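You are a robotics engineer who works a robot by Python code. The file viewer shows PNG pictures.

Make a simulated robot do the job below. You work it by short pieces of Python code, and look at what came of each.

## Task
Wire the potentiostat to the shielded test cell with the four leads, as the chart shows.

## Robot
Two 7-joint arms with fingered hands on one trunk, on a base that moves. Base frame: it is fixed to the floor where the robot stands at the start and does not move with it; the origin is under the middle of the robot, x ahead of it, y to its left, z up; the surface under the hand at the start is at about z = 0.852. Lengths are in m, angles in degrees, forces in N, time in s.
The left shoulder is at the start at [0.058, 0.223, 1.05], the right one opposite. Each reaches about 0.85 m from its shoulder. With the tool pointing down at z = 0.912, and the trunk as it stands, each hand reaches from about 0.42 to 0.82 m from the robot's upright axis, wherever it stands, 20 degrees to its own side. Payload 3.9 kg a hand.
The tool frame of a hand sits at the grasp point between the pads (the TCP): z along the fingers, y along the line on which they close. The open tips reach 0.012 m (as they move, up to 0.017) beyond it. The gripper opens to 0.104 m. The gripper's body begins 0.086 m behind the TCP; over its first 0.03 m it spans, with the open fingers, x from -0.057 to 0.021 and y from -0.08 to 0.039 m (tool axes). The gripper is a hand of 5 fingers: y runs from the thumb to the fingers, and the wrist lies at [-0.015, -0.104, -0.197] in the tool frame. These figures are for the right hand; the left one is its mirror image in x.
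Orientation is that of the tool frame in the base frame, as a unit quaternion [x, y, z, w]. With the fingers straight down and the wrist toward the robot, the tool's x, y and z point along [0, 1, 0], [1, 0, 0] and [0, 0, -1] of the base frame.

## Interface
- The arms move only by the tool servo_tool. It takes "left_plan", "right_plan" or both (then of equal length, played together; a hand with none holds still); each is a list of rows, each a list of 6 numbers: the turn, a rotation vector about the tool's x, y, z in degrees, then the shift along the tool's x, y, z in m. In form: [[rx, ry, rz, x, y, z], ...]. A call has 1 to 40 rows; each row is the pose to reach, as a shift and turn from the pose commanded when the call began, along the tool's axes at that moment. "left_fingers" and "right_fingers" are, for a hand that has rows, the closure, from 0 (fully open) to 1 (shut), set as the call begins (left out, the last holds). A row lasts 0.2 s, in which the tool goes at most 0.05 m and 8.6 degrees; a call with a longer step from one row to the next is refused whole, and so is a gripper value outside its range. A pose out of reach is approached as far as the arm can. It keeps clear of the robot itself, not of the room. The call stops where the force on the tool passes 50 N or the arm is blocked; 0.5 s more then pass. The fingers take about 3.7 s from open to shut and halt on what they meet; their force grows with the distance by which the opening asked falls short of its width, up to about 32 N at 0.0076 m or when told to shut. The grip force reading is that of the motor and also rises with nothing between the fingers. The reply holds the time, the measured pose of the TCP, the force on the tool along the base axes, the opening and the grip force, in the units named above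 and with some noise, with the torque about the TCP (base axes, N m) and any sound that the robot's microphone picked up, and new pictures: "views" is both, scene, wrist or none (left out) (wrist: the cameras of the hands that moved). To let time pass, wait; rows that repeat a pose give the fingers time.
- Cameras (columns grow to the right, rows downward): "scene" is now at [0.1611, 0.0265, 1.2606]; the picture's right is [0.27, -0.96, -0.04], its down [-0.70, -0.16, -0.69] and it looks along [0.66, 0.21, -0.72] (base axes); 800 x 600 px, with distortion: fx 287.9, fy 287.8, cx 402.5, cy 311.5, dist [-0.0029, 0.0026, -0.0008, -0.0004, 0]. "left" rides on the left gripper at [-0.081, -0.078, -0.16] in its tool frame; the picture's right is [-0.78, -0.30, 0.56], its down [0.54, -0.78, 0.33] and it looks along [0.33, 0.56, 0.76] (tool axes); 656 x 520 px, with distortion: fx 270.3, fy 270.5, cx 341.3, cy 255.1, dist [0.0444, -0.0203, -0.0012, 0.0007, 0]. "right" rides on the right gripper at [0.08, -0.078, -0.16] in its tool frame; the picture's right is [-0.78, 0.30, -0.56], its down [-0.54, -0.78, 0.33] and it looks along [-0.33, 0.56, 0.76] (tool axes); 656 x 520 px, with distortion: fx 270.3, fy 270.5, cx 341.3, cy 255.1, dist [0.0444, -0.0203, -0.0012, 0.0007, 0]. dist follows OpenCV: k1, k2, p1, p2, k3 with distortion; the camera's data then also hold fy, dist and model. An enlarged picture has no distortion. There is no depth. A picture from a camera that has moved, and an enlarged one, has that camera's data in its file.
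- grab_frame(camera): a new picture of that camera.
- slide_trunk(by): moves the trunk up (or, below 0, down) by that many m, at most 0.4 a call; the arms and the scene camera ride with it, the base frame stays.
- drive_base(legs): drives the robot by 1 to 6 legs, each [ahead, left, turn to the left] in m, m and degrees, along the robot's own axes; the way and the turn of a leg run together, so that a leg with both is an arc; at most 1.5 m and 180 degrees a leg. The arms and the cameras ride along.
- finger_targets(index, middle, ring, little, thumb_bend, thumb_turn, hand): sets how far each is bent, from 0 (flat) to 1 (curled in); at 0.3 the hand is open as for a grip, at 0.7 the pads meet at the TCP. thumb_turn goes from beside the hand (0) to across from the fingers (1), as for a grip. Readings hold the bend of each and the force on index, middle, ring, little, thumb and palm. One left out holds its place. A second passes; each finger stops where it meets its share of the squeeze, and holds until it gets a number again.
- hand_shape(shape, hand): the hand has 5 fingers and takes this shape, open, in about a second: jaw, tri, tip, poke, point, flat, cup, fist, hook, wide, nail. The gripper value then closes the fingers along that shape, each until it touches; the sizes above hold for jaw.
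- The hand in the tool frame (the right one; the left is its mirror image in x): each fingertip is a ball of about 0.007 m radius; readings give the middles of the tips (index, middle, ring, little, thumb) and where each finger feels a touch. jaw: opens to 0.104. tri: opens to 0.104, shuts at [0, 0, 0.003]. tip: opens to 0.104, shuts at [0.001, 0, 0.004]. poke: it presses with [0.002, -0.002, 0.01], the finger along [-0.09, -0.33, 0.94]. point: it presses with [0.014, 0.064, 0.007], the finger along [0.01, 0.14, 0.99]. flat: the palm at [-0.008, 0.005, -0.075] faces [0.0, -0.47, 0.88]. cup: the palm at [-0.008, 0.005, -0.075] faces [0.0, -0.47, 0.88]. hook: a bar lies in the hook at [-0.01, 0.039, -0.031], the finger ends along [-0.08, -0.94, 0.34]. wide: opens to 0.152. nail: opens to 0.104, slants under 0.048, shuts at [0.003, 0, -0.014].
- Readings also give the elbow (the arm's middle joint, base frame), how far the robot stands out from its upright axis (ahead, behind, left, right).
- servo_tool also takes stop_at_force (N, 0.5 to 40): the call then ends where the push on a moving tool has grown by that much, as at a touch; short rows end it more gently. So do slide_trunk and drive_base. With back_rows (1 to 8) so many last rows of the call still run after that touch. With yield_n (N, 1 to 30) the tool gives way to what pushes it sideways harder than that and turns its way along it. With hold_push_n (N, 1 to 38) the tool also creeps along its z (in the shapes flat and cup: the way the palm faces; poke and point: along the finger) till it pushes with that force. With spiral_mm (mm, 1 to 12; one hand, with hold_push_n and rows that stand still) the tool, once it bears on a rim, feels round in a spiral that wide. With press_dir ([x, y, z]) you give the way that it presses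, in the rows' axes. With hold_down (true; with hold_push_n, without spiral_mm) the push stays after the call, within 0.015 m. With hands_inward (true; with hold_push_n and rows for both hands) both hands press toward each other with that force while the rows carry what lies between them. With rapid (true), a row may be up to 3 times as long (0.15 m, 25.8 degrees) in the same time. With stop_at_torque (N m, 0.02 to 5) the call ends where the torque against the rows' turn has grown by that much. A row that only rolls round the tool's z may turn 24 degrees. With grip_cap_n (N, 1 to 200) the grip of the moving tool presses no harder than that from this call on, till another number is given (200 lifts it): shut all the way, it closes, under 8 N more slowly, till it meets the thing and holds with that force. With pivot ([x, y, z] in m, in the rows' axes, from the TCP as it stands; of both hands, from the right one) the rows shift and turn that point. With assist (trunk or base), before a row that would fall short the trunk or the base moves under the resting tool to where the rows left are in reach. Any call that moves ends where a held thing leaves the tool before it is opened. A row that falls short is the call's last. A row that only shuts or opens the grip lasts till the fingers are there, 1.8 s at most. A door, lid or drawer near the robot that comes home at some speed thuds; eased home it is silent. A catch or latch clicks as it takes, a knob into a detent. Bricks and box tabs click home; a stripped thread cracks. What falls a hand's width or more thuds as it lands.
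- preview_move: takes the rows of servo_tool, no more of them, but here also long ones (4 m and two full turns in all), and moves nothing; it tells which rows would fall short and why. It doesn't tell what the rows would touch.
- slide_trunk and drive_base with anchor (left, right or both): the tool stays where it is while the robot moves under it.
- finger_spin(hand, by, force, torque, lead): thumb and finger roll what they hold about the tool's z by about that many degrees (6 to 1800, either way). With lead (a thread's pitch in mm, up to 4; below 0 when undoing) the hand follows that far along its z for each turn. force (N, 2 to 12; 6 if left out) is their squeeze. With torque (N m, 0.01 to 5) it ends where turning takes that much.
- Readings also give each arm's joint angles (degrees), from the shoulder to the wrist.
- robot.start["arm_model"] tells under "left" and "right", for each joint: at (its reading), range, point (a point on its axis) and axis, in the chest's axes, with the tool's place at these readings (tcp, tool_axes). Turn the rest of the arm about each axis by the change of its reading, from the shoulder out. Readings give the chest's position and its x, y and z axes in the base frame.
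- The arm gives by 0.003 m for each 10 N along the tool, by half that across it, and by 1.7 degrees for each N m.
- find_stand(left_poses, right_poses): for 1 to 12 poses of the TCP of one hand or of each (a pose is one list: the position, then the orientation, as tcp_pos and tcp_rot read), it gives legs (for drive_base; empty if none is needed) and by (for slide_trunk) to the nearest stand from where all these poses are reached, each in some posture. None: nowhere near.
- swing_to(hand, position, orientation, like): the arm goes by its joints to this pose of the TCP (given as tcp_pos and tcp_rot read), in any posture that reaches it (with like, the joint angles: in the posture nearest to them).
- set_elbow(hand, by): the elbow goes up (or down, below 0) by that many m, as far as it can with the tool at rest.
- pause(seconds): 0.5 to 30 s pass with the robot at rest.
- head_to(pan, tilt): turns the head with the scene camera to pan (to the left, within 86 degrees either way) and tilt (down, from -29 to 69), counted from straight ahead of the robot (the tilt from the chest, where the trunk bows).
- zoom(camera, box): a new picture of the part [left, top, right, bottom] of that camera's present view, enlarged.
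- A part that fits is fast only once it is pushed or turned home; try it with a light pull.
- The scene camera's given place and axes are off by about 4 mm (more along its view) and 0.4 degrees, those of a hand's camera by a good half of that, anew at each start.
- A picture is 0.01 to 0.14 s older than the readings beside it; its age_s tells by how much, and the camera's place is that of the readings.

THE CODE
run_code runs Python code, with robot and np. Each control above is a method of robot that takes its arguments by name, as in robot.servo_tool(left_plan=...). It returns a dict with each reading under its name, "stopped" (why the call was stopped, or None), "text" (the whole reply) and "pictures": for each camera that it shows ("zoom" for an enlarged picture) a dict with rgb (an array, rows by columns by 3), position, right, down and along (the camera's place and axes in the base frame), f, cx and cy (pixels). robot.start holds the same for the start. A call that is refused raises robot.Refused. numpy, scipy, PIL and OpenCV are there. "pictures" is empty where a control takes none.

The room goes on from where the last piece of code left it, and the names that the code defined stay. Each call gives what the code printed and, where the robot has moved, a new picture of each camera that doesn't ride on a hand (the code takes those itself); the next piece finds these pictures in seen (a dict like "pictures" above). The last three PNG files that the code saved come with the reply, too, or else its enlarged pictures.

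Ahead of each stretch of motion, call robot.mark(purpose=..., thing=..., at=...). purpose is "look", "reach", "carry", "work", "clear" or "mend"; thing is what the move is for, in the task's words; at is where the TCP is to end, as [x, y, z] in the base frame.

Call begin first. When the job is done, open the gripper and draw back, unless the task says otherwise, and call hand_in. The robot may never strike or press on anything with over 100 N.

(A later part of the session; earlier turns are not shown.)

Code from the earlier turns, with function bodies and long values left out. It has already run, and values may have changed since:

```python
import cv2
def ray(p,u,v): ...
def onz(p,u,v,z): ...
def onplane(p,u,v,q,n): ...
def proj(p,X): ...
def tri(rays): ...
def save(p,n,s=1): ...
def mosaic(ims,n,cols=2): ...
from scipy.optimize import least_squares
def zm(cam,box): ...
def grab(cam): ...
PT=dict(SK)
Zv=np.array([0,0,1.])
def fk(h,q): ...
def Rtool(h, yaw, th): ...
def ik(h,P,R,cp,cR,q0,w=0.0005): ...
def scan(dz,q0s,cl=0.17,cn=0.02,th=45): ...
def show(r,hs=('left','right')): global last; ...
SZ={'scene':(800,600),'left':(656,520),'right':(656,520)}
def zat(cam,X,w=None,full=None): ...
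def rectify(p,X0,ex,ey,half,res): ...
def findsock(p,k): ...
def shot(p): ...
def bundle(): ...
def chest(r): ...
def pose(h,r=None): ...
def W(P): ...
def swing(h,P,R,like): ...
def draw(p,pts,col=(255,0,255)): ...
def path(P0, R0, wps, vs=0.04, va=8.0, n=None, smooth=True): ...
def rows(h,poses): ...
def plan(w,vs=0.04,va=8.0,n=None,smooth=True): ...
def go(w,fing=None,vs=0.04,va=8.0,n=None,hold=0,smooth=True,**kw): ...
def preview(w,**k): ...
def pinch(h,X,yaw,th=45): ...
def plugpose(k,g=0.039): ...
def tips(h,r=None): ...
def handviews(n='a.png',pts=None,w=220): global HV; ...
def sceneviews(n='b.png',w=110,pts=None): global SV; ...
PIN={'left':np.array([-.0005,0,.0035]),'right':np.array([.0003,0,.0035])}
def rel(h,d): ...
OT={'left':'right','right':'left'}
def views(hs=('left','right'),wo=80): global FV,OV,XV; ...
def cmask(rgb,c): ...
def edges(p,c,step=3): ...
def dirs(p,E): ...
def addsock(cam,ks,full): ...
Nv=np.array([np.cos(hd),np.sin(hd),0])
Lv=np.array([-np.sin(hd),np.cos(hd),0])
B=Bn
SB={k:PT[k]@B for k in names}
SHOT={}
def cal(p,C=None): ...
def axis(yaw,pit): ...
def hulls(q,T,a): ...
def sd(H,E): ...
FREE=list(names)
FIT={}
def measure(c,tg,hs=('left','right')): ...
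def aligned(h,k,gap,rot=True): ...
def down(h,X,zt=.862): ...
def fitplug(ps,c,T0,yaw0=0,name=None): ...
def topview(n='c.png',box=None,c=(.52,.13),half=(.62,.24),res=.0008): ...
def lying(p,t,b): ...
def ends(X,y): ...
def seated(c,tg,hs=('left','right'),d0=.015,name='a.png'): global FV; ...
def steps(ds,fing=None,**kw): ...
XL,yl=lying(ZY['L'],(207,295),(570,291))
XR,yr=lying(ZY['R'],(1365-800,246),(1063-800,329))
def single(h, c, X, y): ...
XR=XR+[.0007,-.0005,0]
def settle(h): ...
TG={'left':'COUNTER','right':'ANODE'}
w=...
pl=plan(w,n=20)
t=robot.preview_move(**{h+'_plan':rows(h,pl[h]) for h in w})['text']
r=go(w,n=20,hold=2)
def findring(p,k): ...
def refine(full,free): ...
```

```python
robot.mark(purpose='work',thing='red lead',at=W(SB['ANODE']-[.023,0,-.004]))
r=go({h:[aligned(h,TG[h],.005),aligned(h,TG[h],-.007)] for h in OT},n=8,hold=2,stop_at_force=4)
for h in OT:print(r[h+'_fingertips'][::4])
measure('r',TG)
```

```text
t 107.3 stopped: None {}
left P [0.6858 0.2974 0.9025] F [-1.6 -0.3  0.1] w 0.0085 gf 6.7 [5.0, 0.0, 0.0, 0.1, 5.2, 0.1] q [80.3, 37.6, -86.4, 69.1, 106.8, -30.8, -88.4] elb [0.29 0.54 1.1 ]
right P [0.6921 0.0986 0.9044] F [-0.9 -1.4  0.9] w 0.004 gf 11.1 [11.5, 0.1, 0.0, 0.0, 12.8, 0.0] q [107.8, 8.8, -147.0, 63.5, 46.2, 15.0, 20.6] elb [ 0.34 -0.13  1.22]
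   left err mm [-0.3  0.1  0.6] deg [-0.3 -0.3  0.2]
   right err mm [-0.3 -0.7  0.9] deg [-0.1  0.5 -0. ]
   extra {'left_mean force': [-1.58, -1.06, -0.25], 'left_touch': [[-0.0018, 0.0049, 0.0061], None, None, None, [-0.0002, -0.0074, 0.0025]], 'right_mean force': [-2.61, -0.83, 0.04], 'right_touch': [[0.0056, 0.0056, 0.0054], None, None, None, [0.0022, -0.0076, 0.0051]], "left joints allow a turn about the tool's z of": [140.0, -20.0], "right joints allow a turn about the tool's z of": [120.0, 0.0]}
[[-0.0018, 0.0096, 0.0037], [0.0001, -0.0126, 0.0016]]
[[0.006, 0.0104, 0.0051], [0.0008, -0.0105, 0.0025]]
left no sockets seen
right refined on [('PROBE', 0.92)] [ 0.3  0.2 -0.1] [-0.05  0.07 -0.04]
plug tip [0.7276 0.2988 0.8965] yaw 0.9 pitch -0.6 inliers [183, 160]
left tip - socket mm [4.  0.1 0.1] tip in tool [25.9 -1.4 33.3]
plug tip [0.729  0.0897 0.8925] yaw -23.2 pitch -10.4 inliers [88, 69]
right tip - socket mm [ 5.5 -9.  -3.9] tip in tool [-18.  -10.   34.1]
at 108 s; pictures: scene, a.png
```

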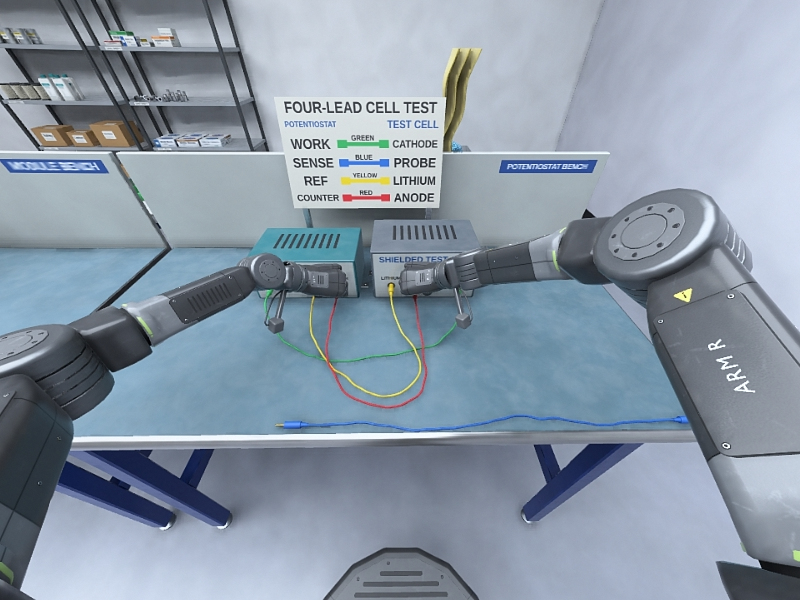

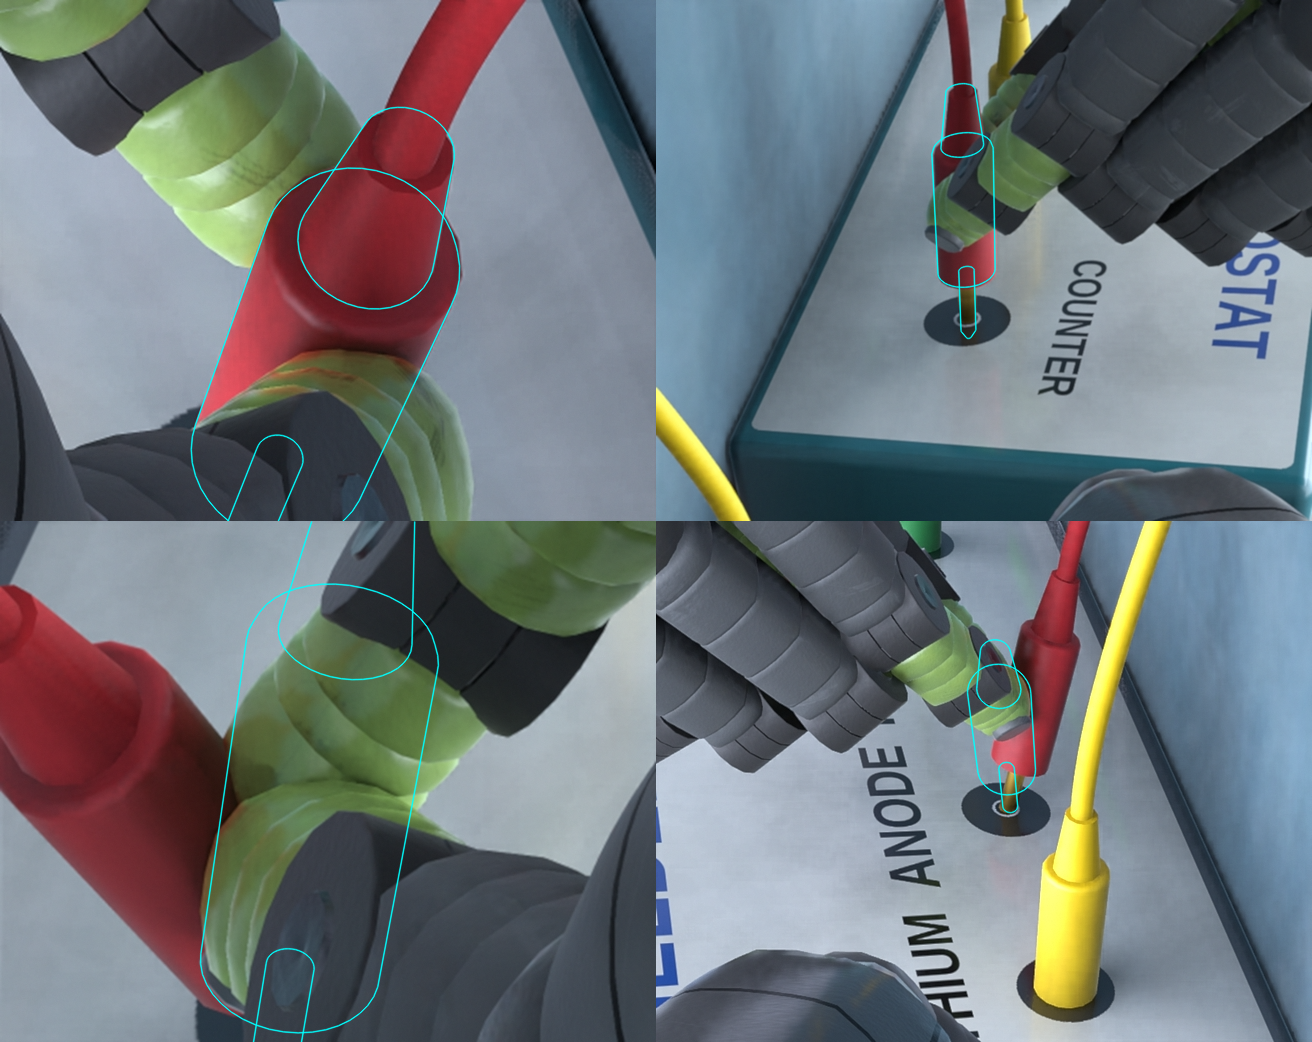

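```python
FV={h:grab(h) for h in OT}
for h in OT:refine(FV[h],FREE)
X=PT['ANODE']-.03*Nv-.007*Zv
ps=[zat('right',X-.006*Nv,90,FV['right']),zat('left',X,90,FV['left'])]
mosaic([p['rgb'] for p in ps],'b.png')
mosaic([FV[h]['rgb'] for h in OT],'c.png')
```

```text
left no sockets seen
right refined on [('PROBE', 0.92)] [ 0.3  0.2 -0.1] [-0.05  0.07 -0.04]
at 108 s; pictures: b.png, c.png
```

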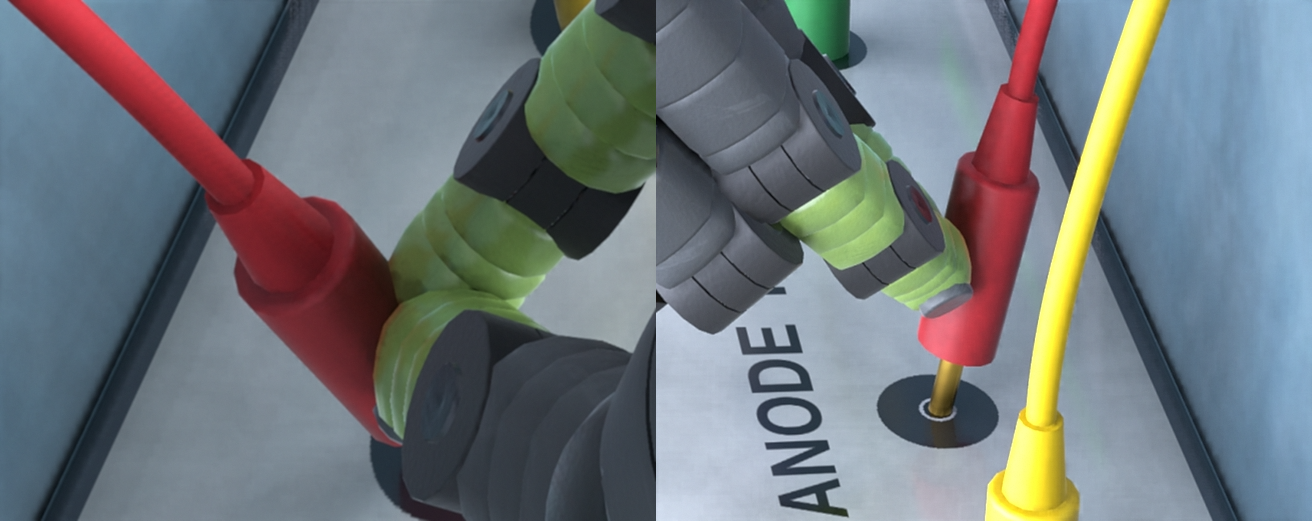

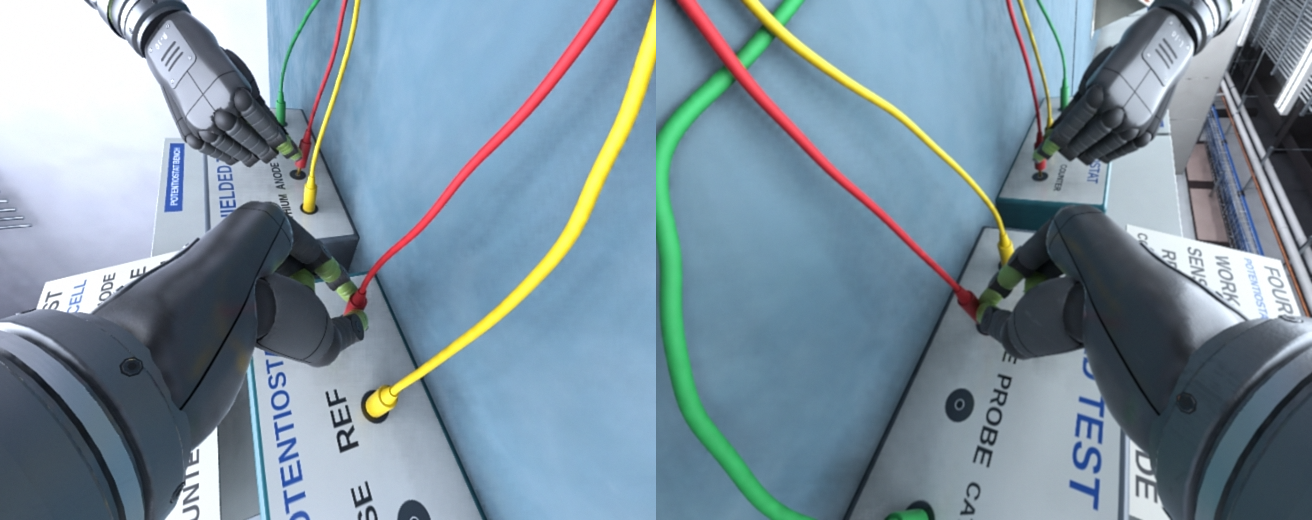

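```python
import inspect
def fitplug(ps,c,T0,yaw0=0,pit0=0):
    qs=[cal(p) for p in ps];Es=[edges(p,c,3 if i==0 else 1) for i,p in enumerate(ps)]
    sc=[np.dot(B@T0-q['position'],q['along'])/q['f']*1000 for q in qs]
    def f(x):
        a=axis(x[3]/30,x[4]/30);T=x[:3]/1000+.039*a
        return np.concatenate([(np.min([sd(H,E) for H in hulls(q,T,a)],0)+.5)*s for q,E,s in zip(qs,Es,sc)])
    y0,p0=np.radians([yaw0,pit0]);x00=np.concatenate([(T0-.039*axis(y0,p0))*1000,[y0*30,p0*30]]);best=None;rng=np.random.default_rng(0)
    dv=T0-qs[0]['position']@B;dv=np.concatenate([dv/np.linalg.norm(dv),[0,0]])
    for tr in range(13):
        if tr<7: x=x00+(rng.normal(size=5)*1.3 if tr else 0);fss=(1.0,.3,.15)
        else:
            if tr==7:xb=best.x.copy()
            x=xb+dv*[-3,-2,-1,1,2,3][tr-7];fss=(.3,.15)
        for fs in fss: s=least_squares(f,x,loss='arctan',f_scale=fs,max_nfev=25);x=s.x
        if best is None or s.cost<best.cost:best=s
    x=best.x;a=axis(x[3]/30,x[4]/30);T=x[:3]/1000+.039*a;ims=[];i0=0;cnt=[]
    for p,q,E in zip(ps,qs,Es):
        im=p['rgb'].copy();inl=np.abs(best.fun[i0:i0+len(E)])<.2;i0+=len(E);cnt.append(int(inl.sum()))
        for H in hulls(q,T,a):cv2.polylines(im,[(H*8).astype(np.int32)],True,(255,0,255) if c!='r' else (0,255,255),1,cv2.LINE_AA,3)
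        ims.append(cv2.resize(im,(656,521)))
    print('plug tip',T,'yaw %.1f pitch %.1f'%(np.degrees(x[3]/30),np.degrees(x[4]/30)),'inliers',cnt)
    return T,a,ims
T,a,im=fitplug(ps,'r',SB['ANODE']+[.004,0,0],0,12);mosaic(im,'a.png');print((T-SB['ANODE'])*1000)
P,R=pose('right');print('grip point',T-.038*a,'pinch now',P+R@PIN['right'])
```

```text
plug tip [0.7273 0.0992 0.8966] yaw 3.8 pitch 10.4 inliers [74, 399]
[3.7753 0.5237 0.1974]
grip point [0.69   0.0968 0.8897] pinch now [0.6943 0.0987 0.9017]
at 108 s; pictures: a.png
```

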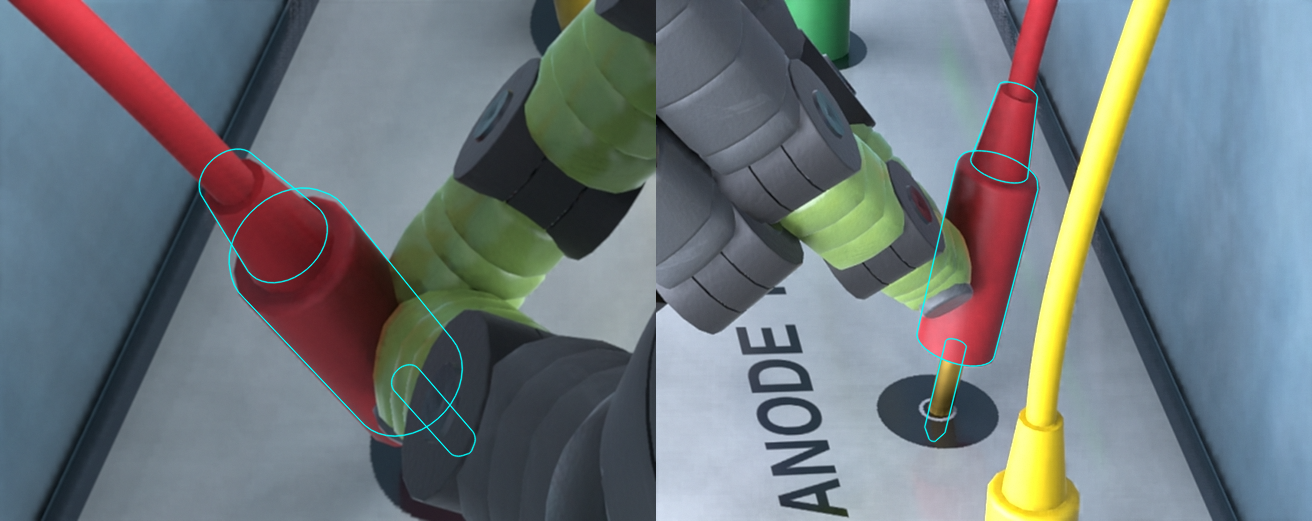

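```python
robot.mark(purpose='mend',thing='red lead',at=W(T-.04*a))
d=T-.038*a-(P+R@PIN['right'])+[0,-.0005,.001]
r=steps({'right':[d*0,d*0,d*0,d*.3,d*.7,d,d]},fing=.78)
def hanging(h,c,k,pit=8):
    global FV
    FV={g:grab(g) for g in OT}
    for g in OT:refine(FV[g],FREE)
    X=PT[k]-.03*Nv-.005*Zv
    T,a,im=fitplug([zat(h,X-.006*Nv,90,FV[h]),zat(OT[h],X,90,FV[OT[h]])],c,SB[k]+[.004,0,0],0,pit);mosaic(im,'a.png');print((T-SB[k])*1000)
    P,R=pose(h);print('grip point',T-.038*a,'pinch now',P+R@PIN[h]);FIT[h]=(T,a)
hanging('right','r','ANODE')
```

```text
t 110.0 stopped: None {}
right P [0.6868 0.0974 0.8923] F [ 0.4 -0.5  0.4] w 0.0237 gf 0.0 [0.0, 0.0, 0.1, 0.1, 0.0, 0.0] q [105.6, 11.3, -142.6, 64.6, 39.2, 12.6, 22.8] elb [ 0.34 -0.14  1.21]
   right err [-1.3  0.5 -0.2] meanF [0. 0. 0.] [[-0.0003, 0.0186, 0.0043], [0.0002, -0.0199, 0.0028]] [0, 0]
left no sockets seen
right refined on [('PROBE', 0.92)] [ 0.4  0.7 -0.3] [-0.22  0.1  -0.07]
plug tip [0.727  0.098  0.8957] yaw -0.1 pitch 3.6 inliers [53, 379]
[ 3.4889 -0.7562 -0.7174]
grip point [0.6891 0.098  0.8933] pinch now [0.6891 0.0975 0.8896]
at 110 s; pictures: scene, a.png
```

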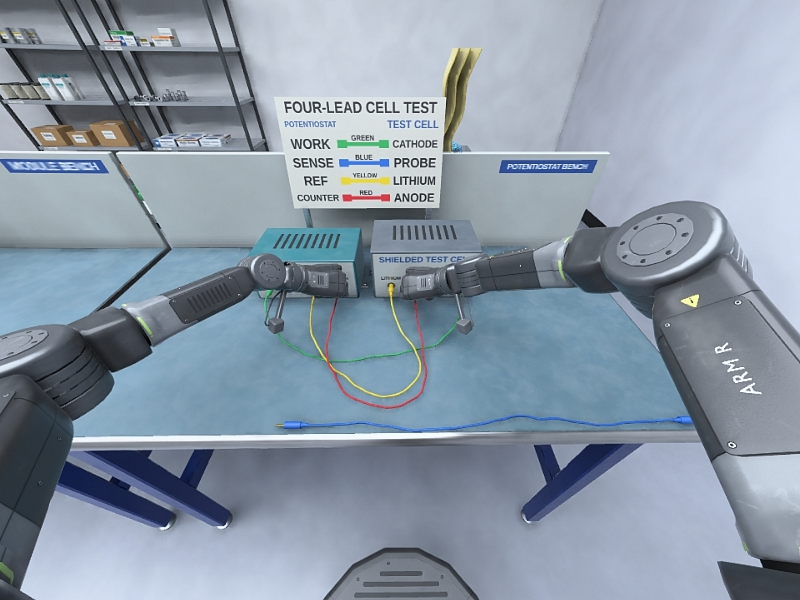

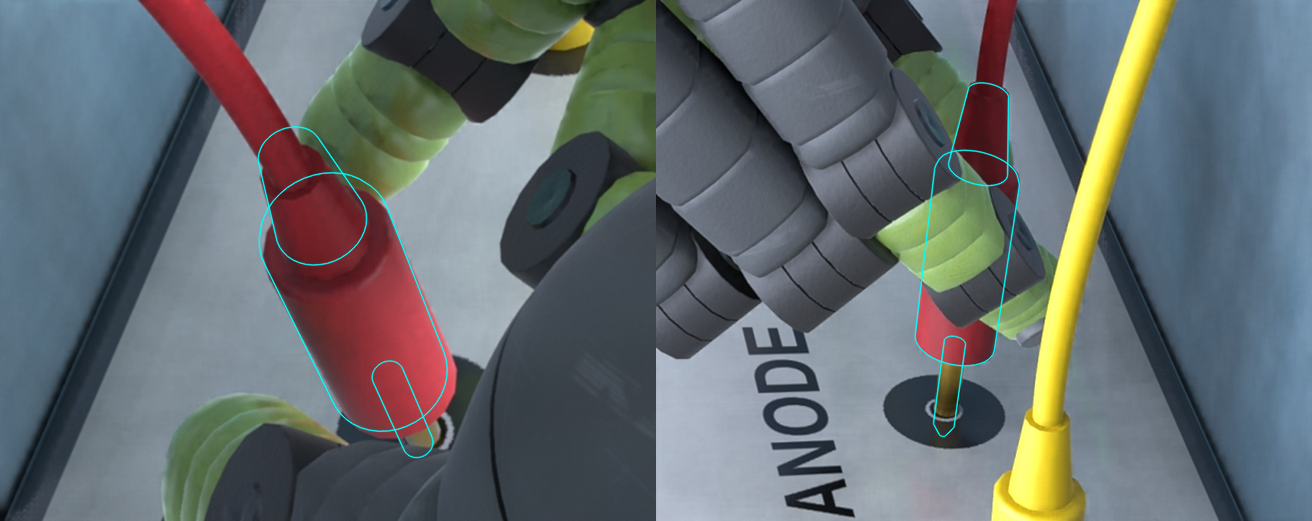

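```python
d=np.array([0,.0003,.0042])
r=steps({'right':[d]*5},fing=1.0,grip_cap_n=15)
hanging('right','r','ANODE',3)
print(r['left_fingertips'][::4],r['left_finger forces'])
```

```text
t 111.5 stopped: None {}
right P [0.6859 0.0957 0.8965] F [ 0.2  1.8 -0.4] w 0.0085 gf 14.4 [14.3, 0.0, 0.0, 0.0, 13.6, 0.0] q [106.3, 11.2, -143.1, 64.8, 39.3, 12.8, 23.4] elb [ 0.34 -0.14  1.21]
   right err [-2.2 -1.6 -0.2] meanF [0.1 0.4 0.2] [[0.0007, 0.0114, 0.0041], [0.0006, -0.0114, 0.0027]] [[0.0004, 0.0073, 0.0044], [0.0013, -0.0062, 0.0031]]
left refined on [('ANODE', 0.72)] [-0.2  0.4  0.1] [-0.2  -0.07 -0.05]
right refined on [('PROBE', 0.92)] [ 0.   0.6 -0.3] [-0.21  0.01 -0.02]
plug tip [0.7288 0.0986 0.8964] yaw 2.8 pitch 4.9 inliers [114, 414]
[ 5.2886 -0.1481  0.0295]
grip point [0.691  0.0967 0.8932] pinch now [0.6881 0.0957 0.8938]
[[-0.0016, 0.0091, 0.0037], [0.0001, -0.0126, 0.0016]] [5.6, 0.0, 0.0, 0.0, 5.5, 0.0]
at 112 s; pictures: scene, a.png
```

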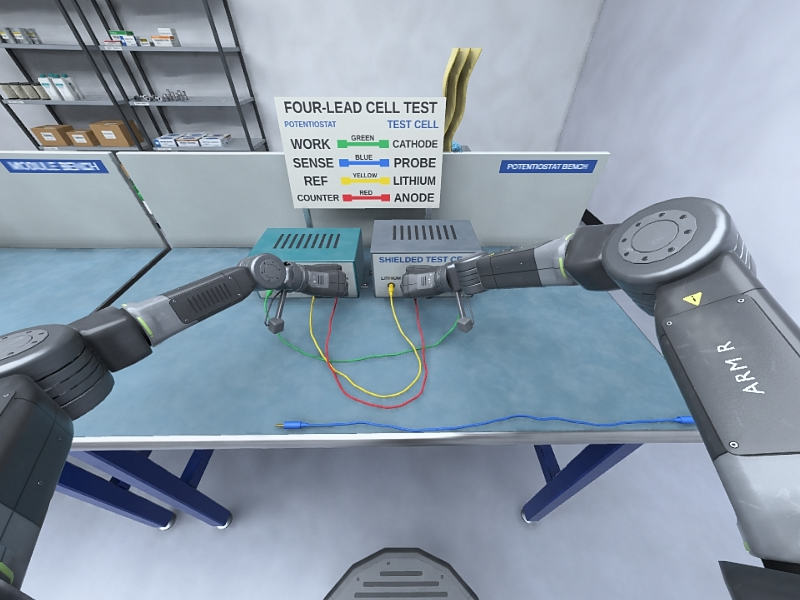

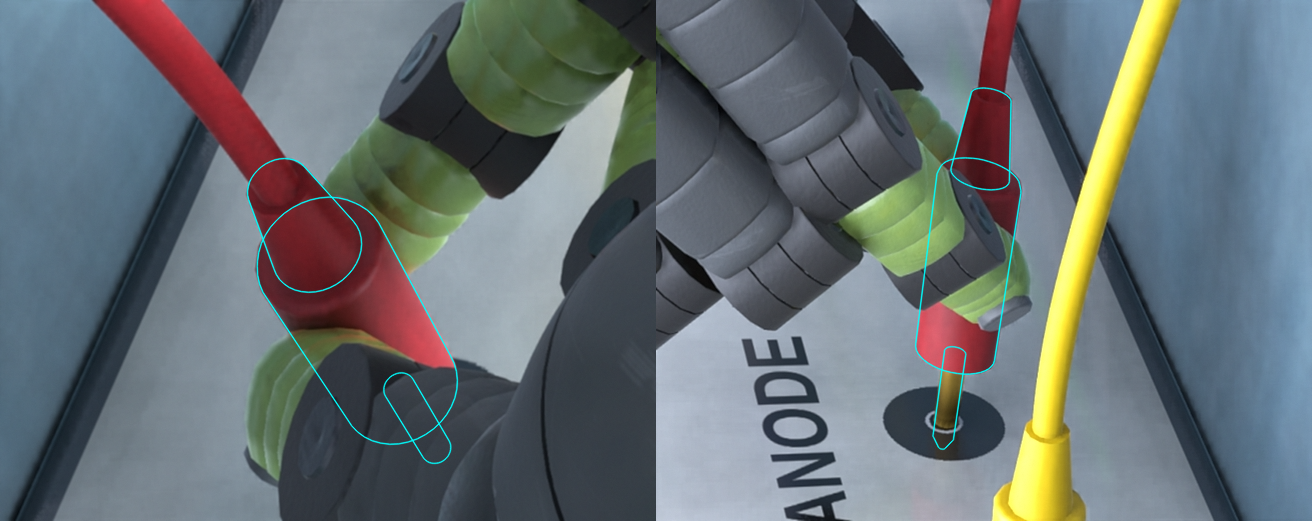

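```python
robot.mark(purpose='work',thing='red lead',at=W(SB['ANODE']-[.023,0,-.004]))
def off(pr,d):return pr[0]+np.array(d),pr[1]
w={'left':[rel('left',[.004,.0006,-.001]),rel('left',[.02,.0022,-.0014])],'right':[aligned('right','ANODE',-.008),off(aligned('right','ANODE',-.0245),[0,-.002,0])]}
pl=plan(w,n=10,vs=.002,va=2);t=robot.preview_move(**{h+'_plan':rows(h,pl[h]) for h in w})['text'];print(t[:100])
assert t.startswith('every row')
r=go(w,n=10,vs=.002,va=2,hold=2,stop_at_force=20,fing=1.0,grip_cap_n=22)
for h in OT:print(r[h+'_fingertips'][::4])
FREE=['SENSE','PROBE']
seated('r',TG,d0=.017)
```

```text
every row is in reach
left fingertips at the last pose, as now bent (base frame): [[0.621, 0.448, 0.
t 114.5 stopped: None {'heard': 'snap'}
left P [0.7062 0.2972 0.9088] F [-4.3 -0.6  8.5] w 0.0 gf 4.6 [4.3, 0.0, 0.0, 0.0, 5.4, 0.0] q [79.6, 33.7, -83.2, 61.3, 109.8, -34.1, -94.4] elb [0.3  0.53 1.09]
right P [0.7023 0.0997 0.9005] F [-9.2  0.7  1.5] w 0.0076 gf 22.1 [22.8, 0.0, 0.0, 0.0, 21.9, 0.1] q [104.3, 7.4, -143.3, 54.2, 16.2, 19.6, 53.0] elb [ 0.35 -0.12  1.21]
   left err mm [ 0.1 -2.3  8.3] deg [-0.1 -0.7  0.2]
   right err mm [-5.1  2.3  0.4] deg [-0.1  0.8  0.6]
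   extra {'left_mean force': [-4.09, -2.01, 8.69], 'left_touch': [[-0.0033, 0.0023, 0.0068], None, None, None, [-0.0032, -0.0047, 0.007]], 'right_mean force': [-9.91, -1.03, 0.99], 'right_touch': [[0.0018, 0.0067, 0.0049], None, None, None, [0.0029, -0.0061, 0.0028]], "left joints allow a turn about the tool's z of": [120.0, -20.0], "right joints allow a turn about the tool's z of": [180.0, -40.0], 'heard': 'snap'}
[[-0.0004, 0.0064, 0.0046], [0.0011, -0.0074, 0.0029]]
[[0.0006, 0.0106, 0.0039], [0.0022, -0.0107, 0.0028]]
left no sockets seen
right refined on [('SENSE', 0.88), ('PROBE', 0.92)] [0.8 0.3 0.1] [-0.14  0.15 -0.16]
plug tip [0.7379 0.2995 0.8971] yaw -0.3 pitch 3.1 inliers [152, 380]
left tip - socket mm [14.4  0.7  0.7] pinch - tip [-29.6  -2.3   8.8]
plug tip [0.7406 0.0995 0.8964] yaw -0.3 pitch 1.6 inliers [92, 316]
right tip - socket mm [17.   0.7 -0. ] pinch - tip [-36.3   0.3   1.2]
at 114 s; pictures: scene, a.png
```

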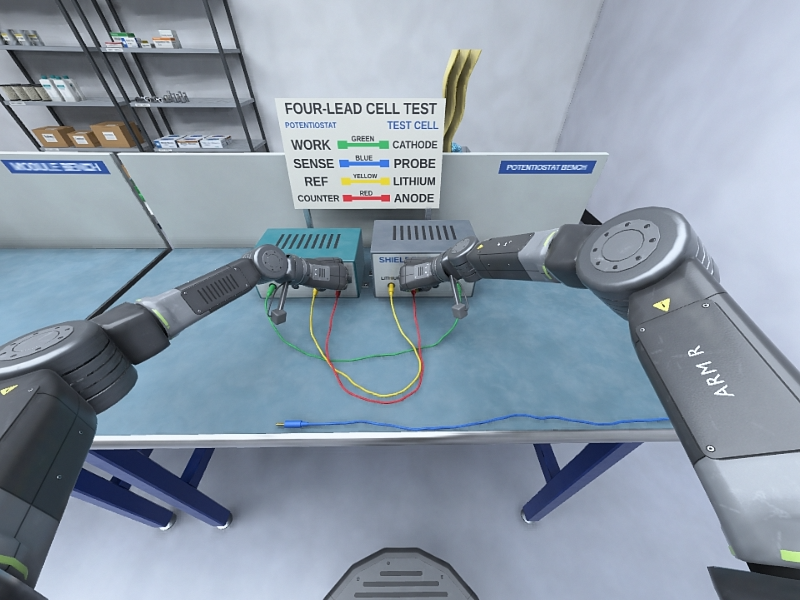

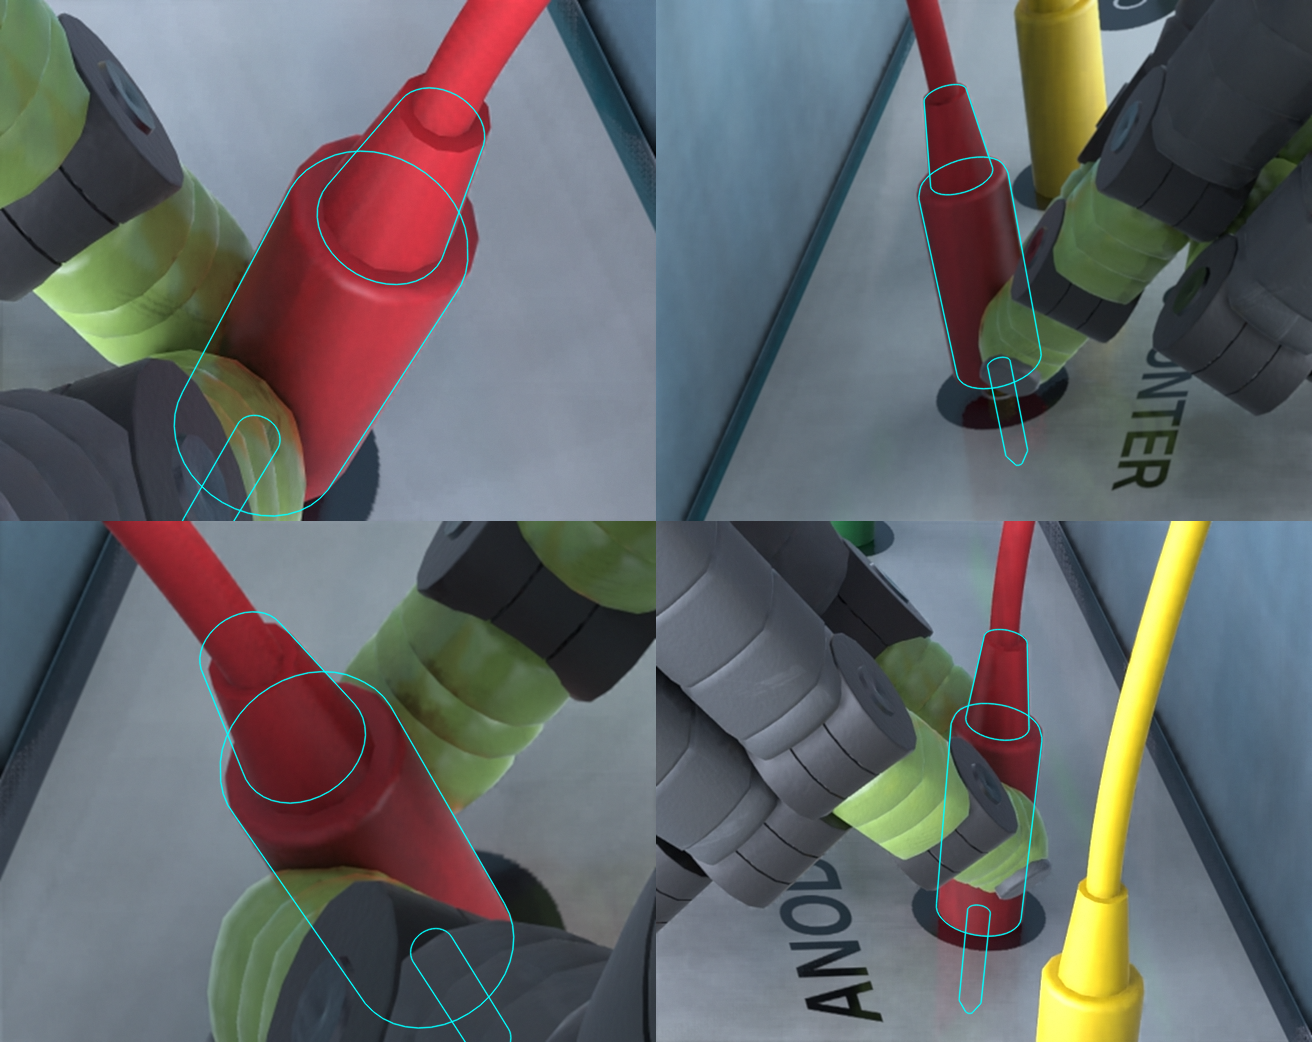

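```python
robot.mark(purpose='mend',thing='red lead',at=W(SB['COUNTER']-[.028,0,-.003]))
dl=np.array([-.0097,-.0004,-.0023]);dr=np.array([-.0072,.002,0])
r=steps({'left':[dl*s for s in(0,.3,.7,1,1)],'right':[dr*s for s in(.3,.6,1,1,1)]},fing={'left':.78,'right':1.0},grip_cap_n=14)
r=steps({h:[np.zeros(3)]*4 for h in OT},fing={'left':1.0,'right':.75},grip_cap_n=16)
seated('r',TG,d0=.016)
```

```text
t 117.0 stopped: None {}
left P [0.6984 0.2995 0.8993] F [ 0.  -0.4 -0.6] w 0.021 gf 0.1 [0.1, 0.1, 0.1, 0.0, 0.0, 0.1] q [79.1, 35.6, -84.1, 65.0, 107.9, -32.7, -91.9] elb [0.3  0.54 1.09]
right P [0.7006 0.0976 0.9004] F [ 0.1 -2.1  0.9] w 0.0069 gf 13.8 [14.2, 0.0, 0.1, 0.0, 15.3, 0.0] q [104.7, 9.3, -140.5, 57.7, 10.3, 16.5, 56.5] elb [ 0.35 -0.13  1.21]
   left err [1.9 0.4 1.1] meanF [0. 0. 0.] [[0.0, 0.02, 0.004], [0.0008, -0.0193, 0.0037]] [0, 0]
   right err [ 0.3 -1.8  0.3] meanF [0. 0. 0.] [[0.007, 0.0104, 0.0043], [-0.0009, -0.0096, 0.0032]] [[0.006, 0.0073, 0.0021], [-0.0016, -0.0048, 0.0031]]
t 118.9 stopped: None {}
left P [0.6976 0.2996 0.8992] F [1.6 1.  1. ] w 0.006 gf 16.1 [13.8, 0.1, 0.0, 0.1, 15.3, 0.1] q [79.1, 35.6, -84.1, 64.9, 107.9, -32.6, -91.8] elb [0.3  0.54 1.09]
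right P [0.6992 0.1    0.9   ] F [0.4 0.2 0.9] w 0.0261 gf 0.0 [0.0, 0.1, 0.1, 0.1, 0.0, 0.0] q [104.6, 9.4, -140.4, 57.6, 10.2, 16.7, 56.3] elb [ 0.34 -0.13  1.21]
   left err [1.1 0.5 1. ] meanF [0.6 0.3 0.2] [[-0.0033, 0.0098, 0.0053], [0.0003, -0.0104, 0.0028]] [[-0.0017, 0.0065, 0.004], [-0.0001, -0.0061, 0.0018]]
   right err [-1.1  0.6 -0.1] meanF [-0.3 -0.5 -0.4] [[-0.0002, 0.02, 0.0036], [0.0013, -0.0206, 0.0032]] [0, 0]
left no sockets seen
right refined on [('PROBE', 0.92)] [ 0.   0.9 -0.5] [-0.3  -0.   -0.03]
plug tip [0.7363 0.2973 0.8962] yaw -1.5 pitch 0.1 inliers [187, 166]
left tip - socket mm [12.7 -1.4 -0.2] pinch - tip [-36.6   2.3   0.1]
plug tip [0.7407 0.0983 0.897 ] yaw -1.0 pitch 0.5 inliers [105, 287]
right tip - socket mm [17.2 -0.5  0.5] pinch - tip [-39.5   1.7   0.1]
at 119 s; pictures: scene, a.png
```

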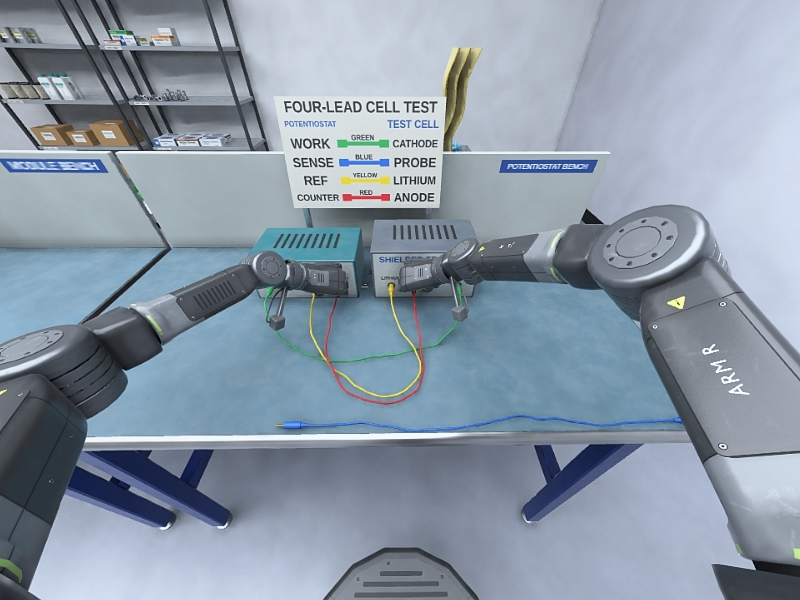

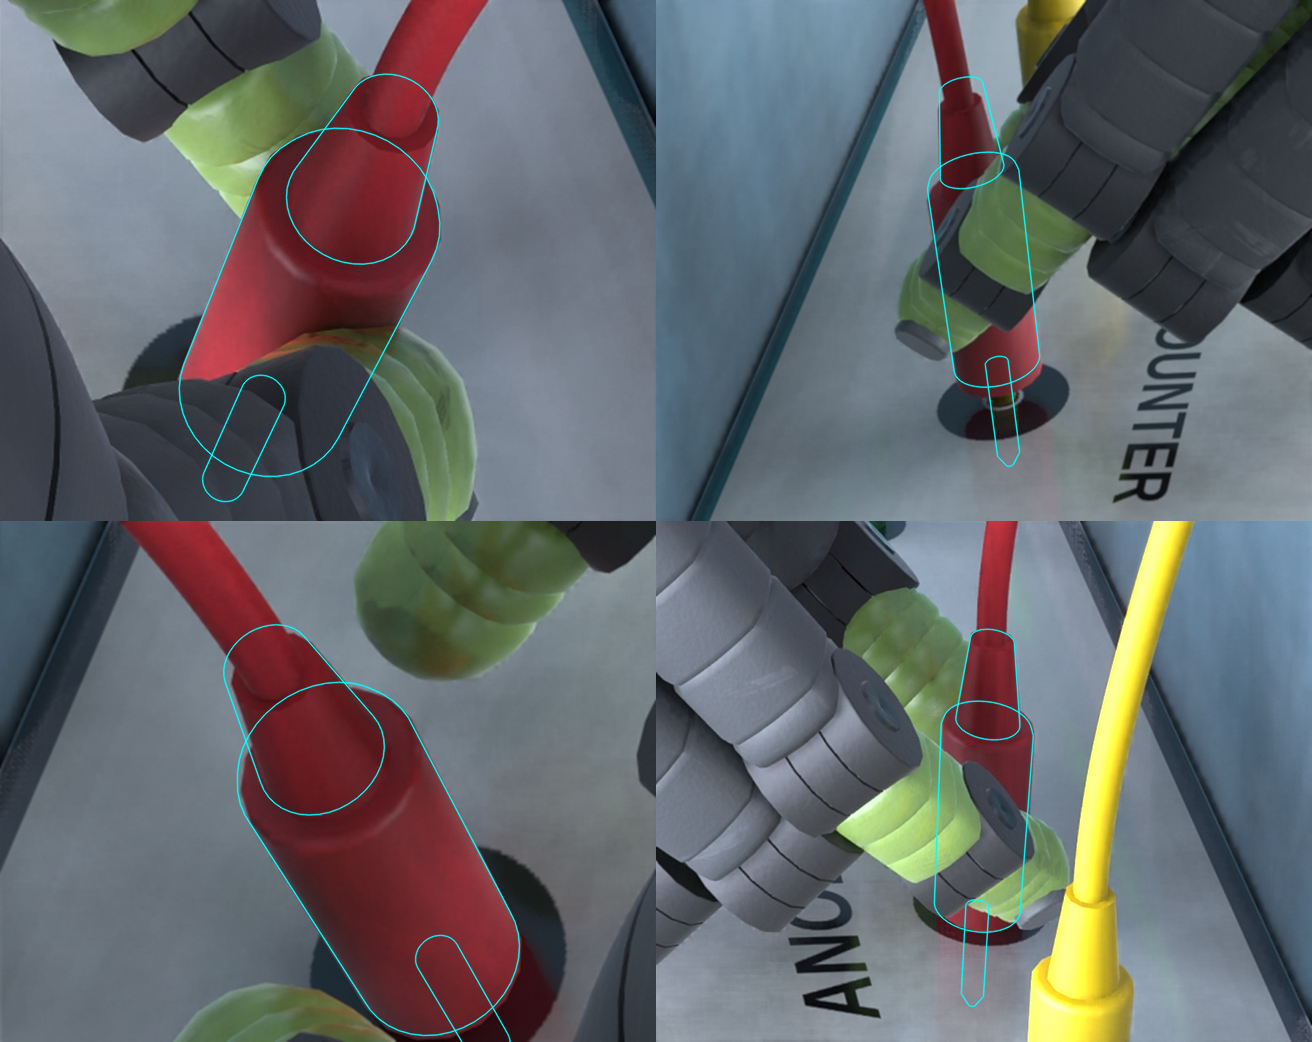

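```python
robot.mark(purpose='work',thing='red lead',at=W(SB['COUNTER']-[.021,0,-.003]))
d=np.array([.0105,.0014,0])
r=steps({'left':[d*s for s in(.2,.4,.6,.8,1,1,1)]},fing=1.0,grip_cap_n=22,stop_at_force=20)
if r.get('heard')=='snap' and r['stopped'] is None:
    dl=np.array([-.0075,-.0014,0])
    r=steps({'left':[dl*s for s in(.6,1,1,1)]},fing=1.0,grip_cap_n=12)
    robot.mark(purpose='clear',thing='red lead',at=W([.68,.298,.93]))
    r=steps({'left':[np.zeros(3)]},fing=.75)
seated('r',TG,d0=.0175)
topview(box=[160,150,740,520])
```

```text
t 120.5 stopped: None {'heard': 'snap'}
left P [0.7029 0.2984 0.8993] F [-9.3 -0.6  1.4] w 0.006 gf 22.1 [23.1, 0.0, 0.0, 0.0, 21.5, 0.0] q [78.6, 33.8, -82.5, 61.3, 109.5, -34.6, -94.9] elb [0.3  0.52 1.09]
   left err [-4.  -2.1  1.1] meanF [-9.9 -0.9  0.6] [[-0.0013, 0.0093, 0.0049], [-0.0021, -0.0104, 0.0035]] [[-0.0007, 0.0062, 0.0034], [-0.001, -0.0067, 0.0019]]
t 121.8 stopped: None {}
left P [0.7    0.2999 0.8976] F [ 0.6 -0.4  0.2] w 0.006 gf 4.9 [7.8, 0.1, 0.0, 0.0, 6.4, 0.0] q [78.8, 35.1, -83.3, 63.9, 107.9, -33.2, -92.6] elb [0.3  0.53 1.09]
   left err [ 0.5  0.9 -0.6] meanF [ 1.8 -0.3  0.1] [[-0.0012, 0.01, 0.0043], [0.0004, -0.0119, 0.0022]] [[0.0002, 0.0064, 0.003], [0.0014, -0.0063, 0.0019]]
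t 123.4 stopped: None {}
left P [0.7006 0.2993 0.8978] F [0.1 0.2 0.3] w 0.0277 gf 0.0 [0.0, 0.0, 0.0, 0.1, 0.0, 0.1] q [78.8, 35.1, -83.2, 63.8, 108.0, -33.3, -92.7] elb [0.3  0.53 1.09]
   left err [ 1.1  0.2 -0.4] meanF [ 0.1 -0.3 -0.6] [[0.0002, 0.0209, 0.0041], [0.0004, -0.0215, 0.0027]] [0, 0]
left no sockets seen
right refined on [('PROBE', 0.93)] [ 0.   0.9 -0.5] [-0.3  -0.   -0.03]
plug tip [0.7413 0.2992 0.8949] yaw -0.1 pitch -0.5 inliers [205, 66]
left tip - socket mm [17.7  0.5 -1.5] pinch - tip [-38.6   0.1   0.1]
plug tip [0.741  0.1002 0.8953] yaw -0.6 pitch 0.4 inliers [95, 286]
right tip - socket mm [17.4  1.5 -1.1] pinch - tip [-40.   -0.3   1.7]
at 123 s; pictures: scene, a.png, c.png
```

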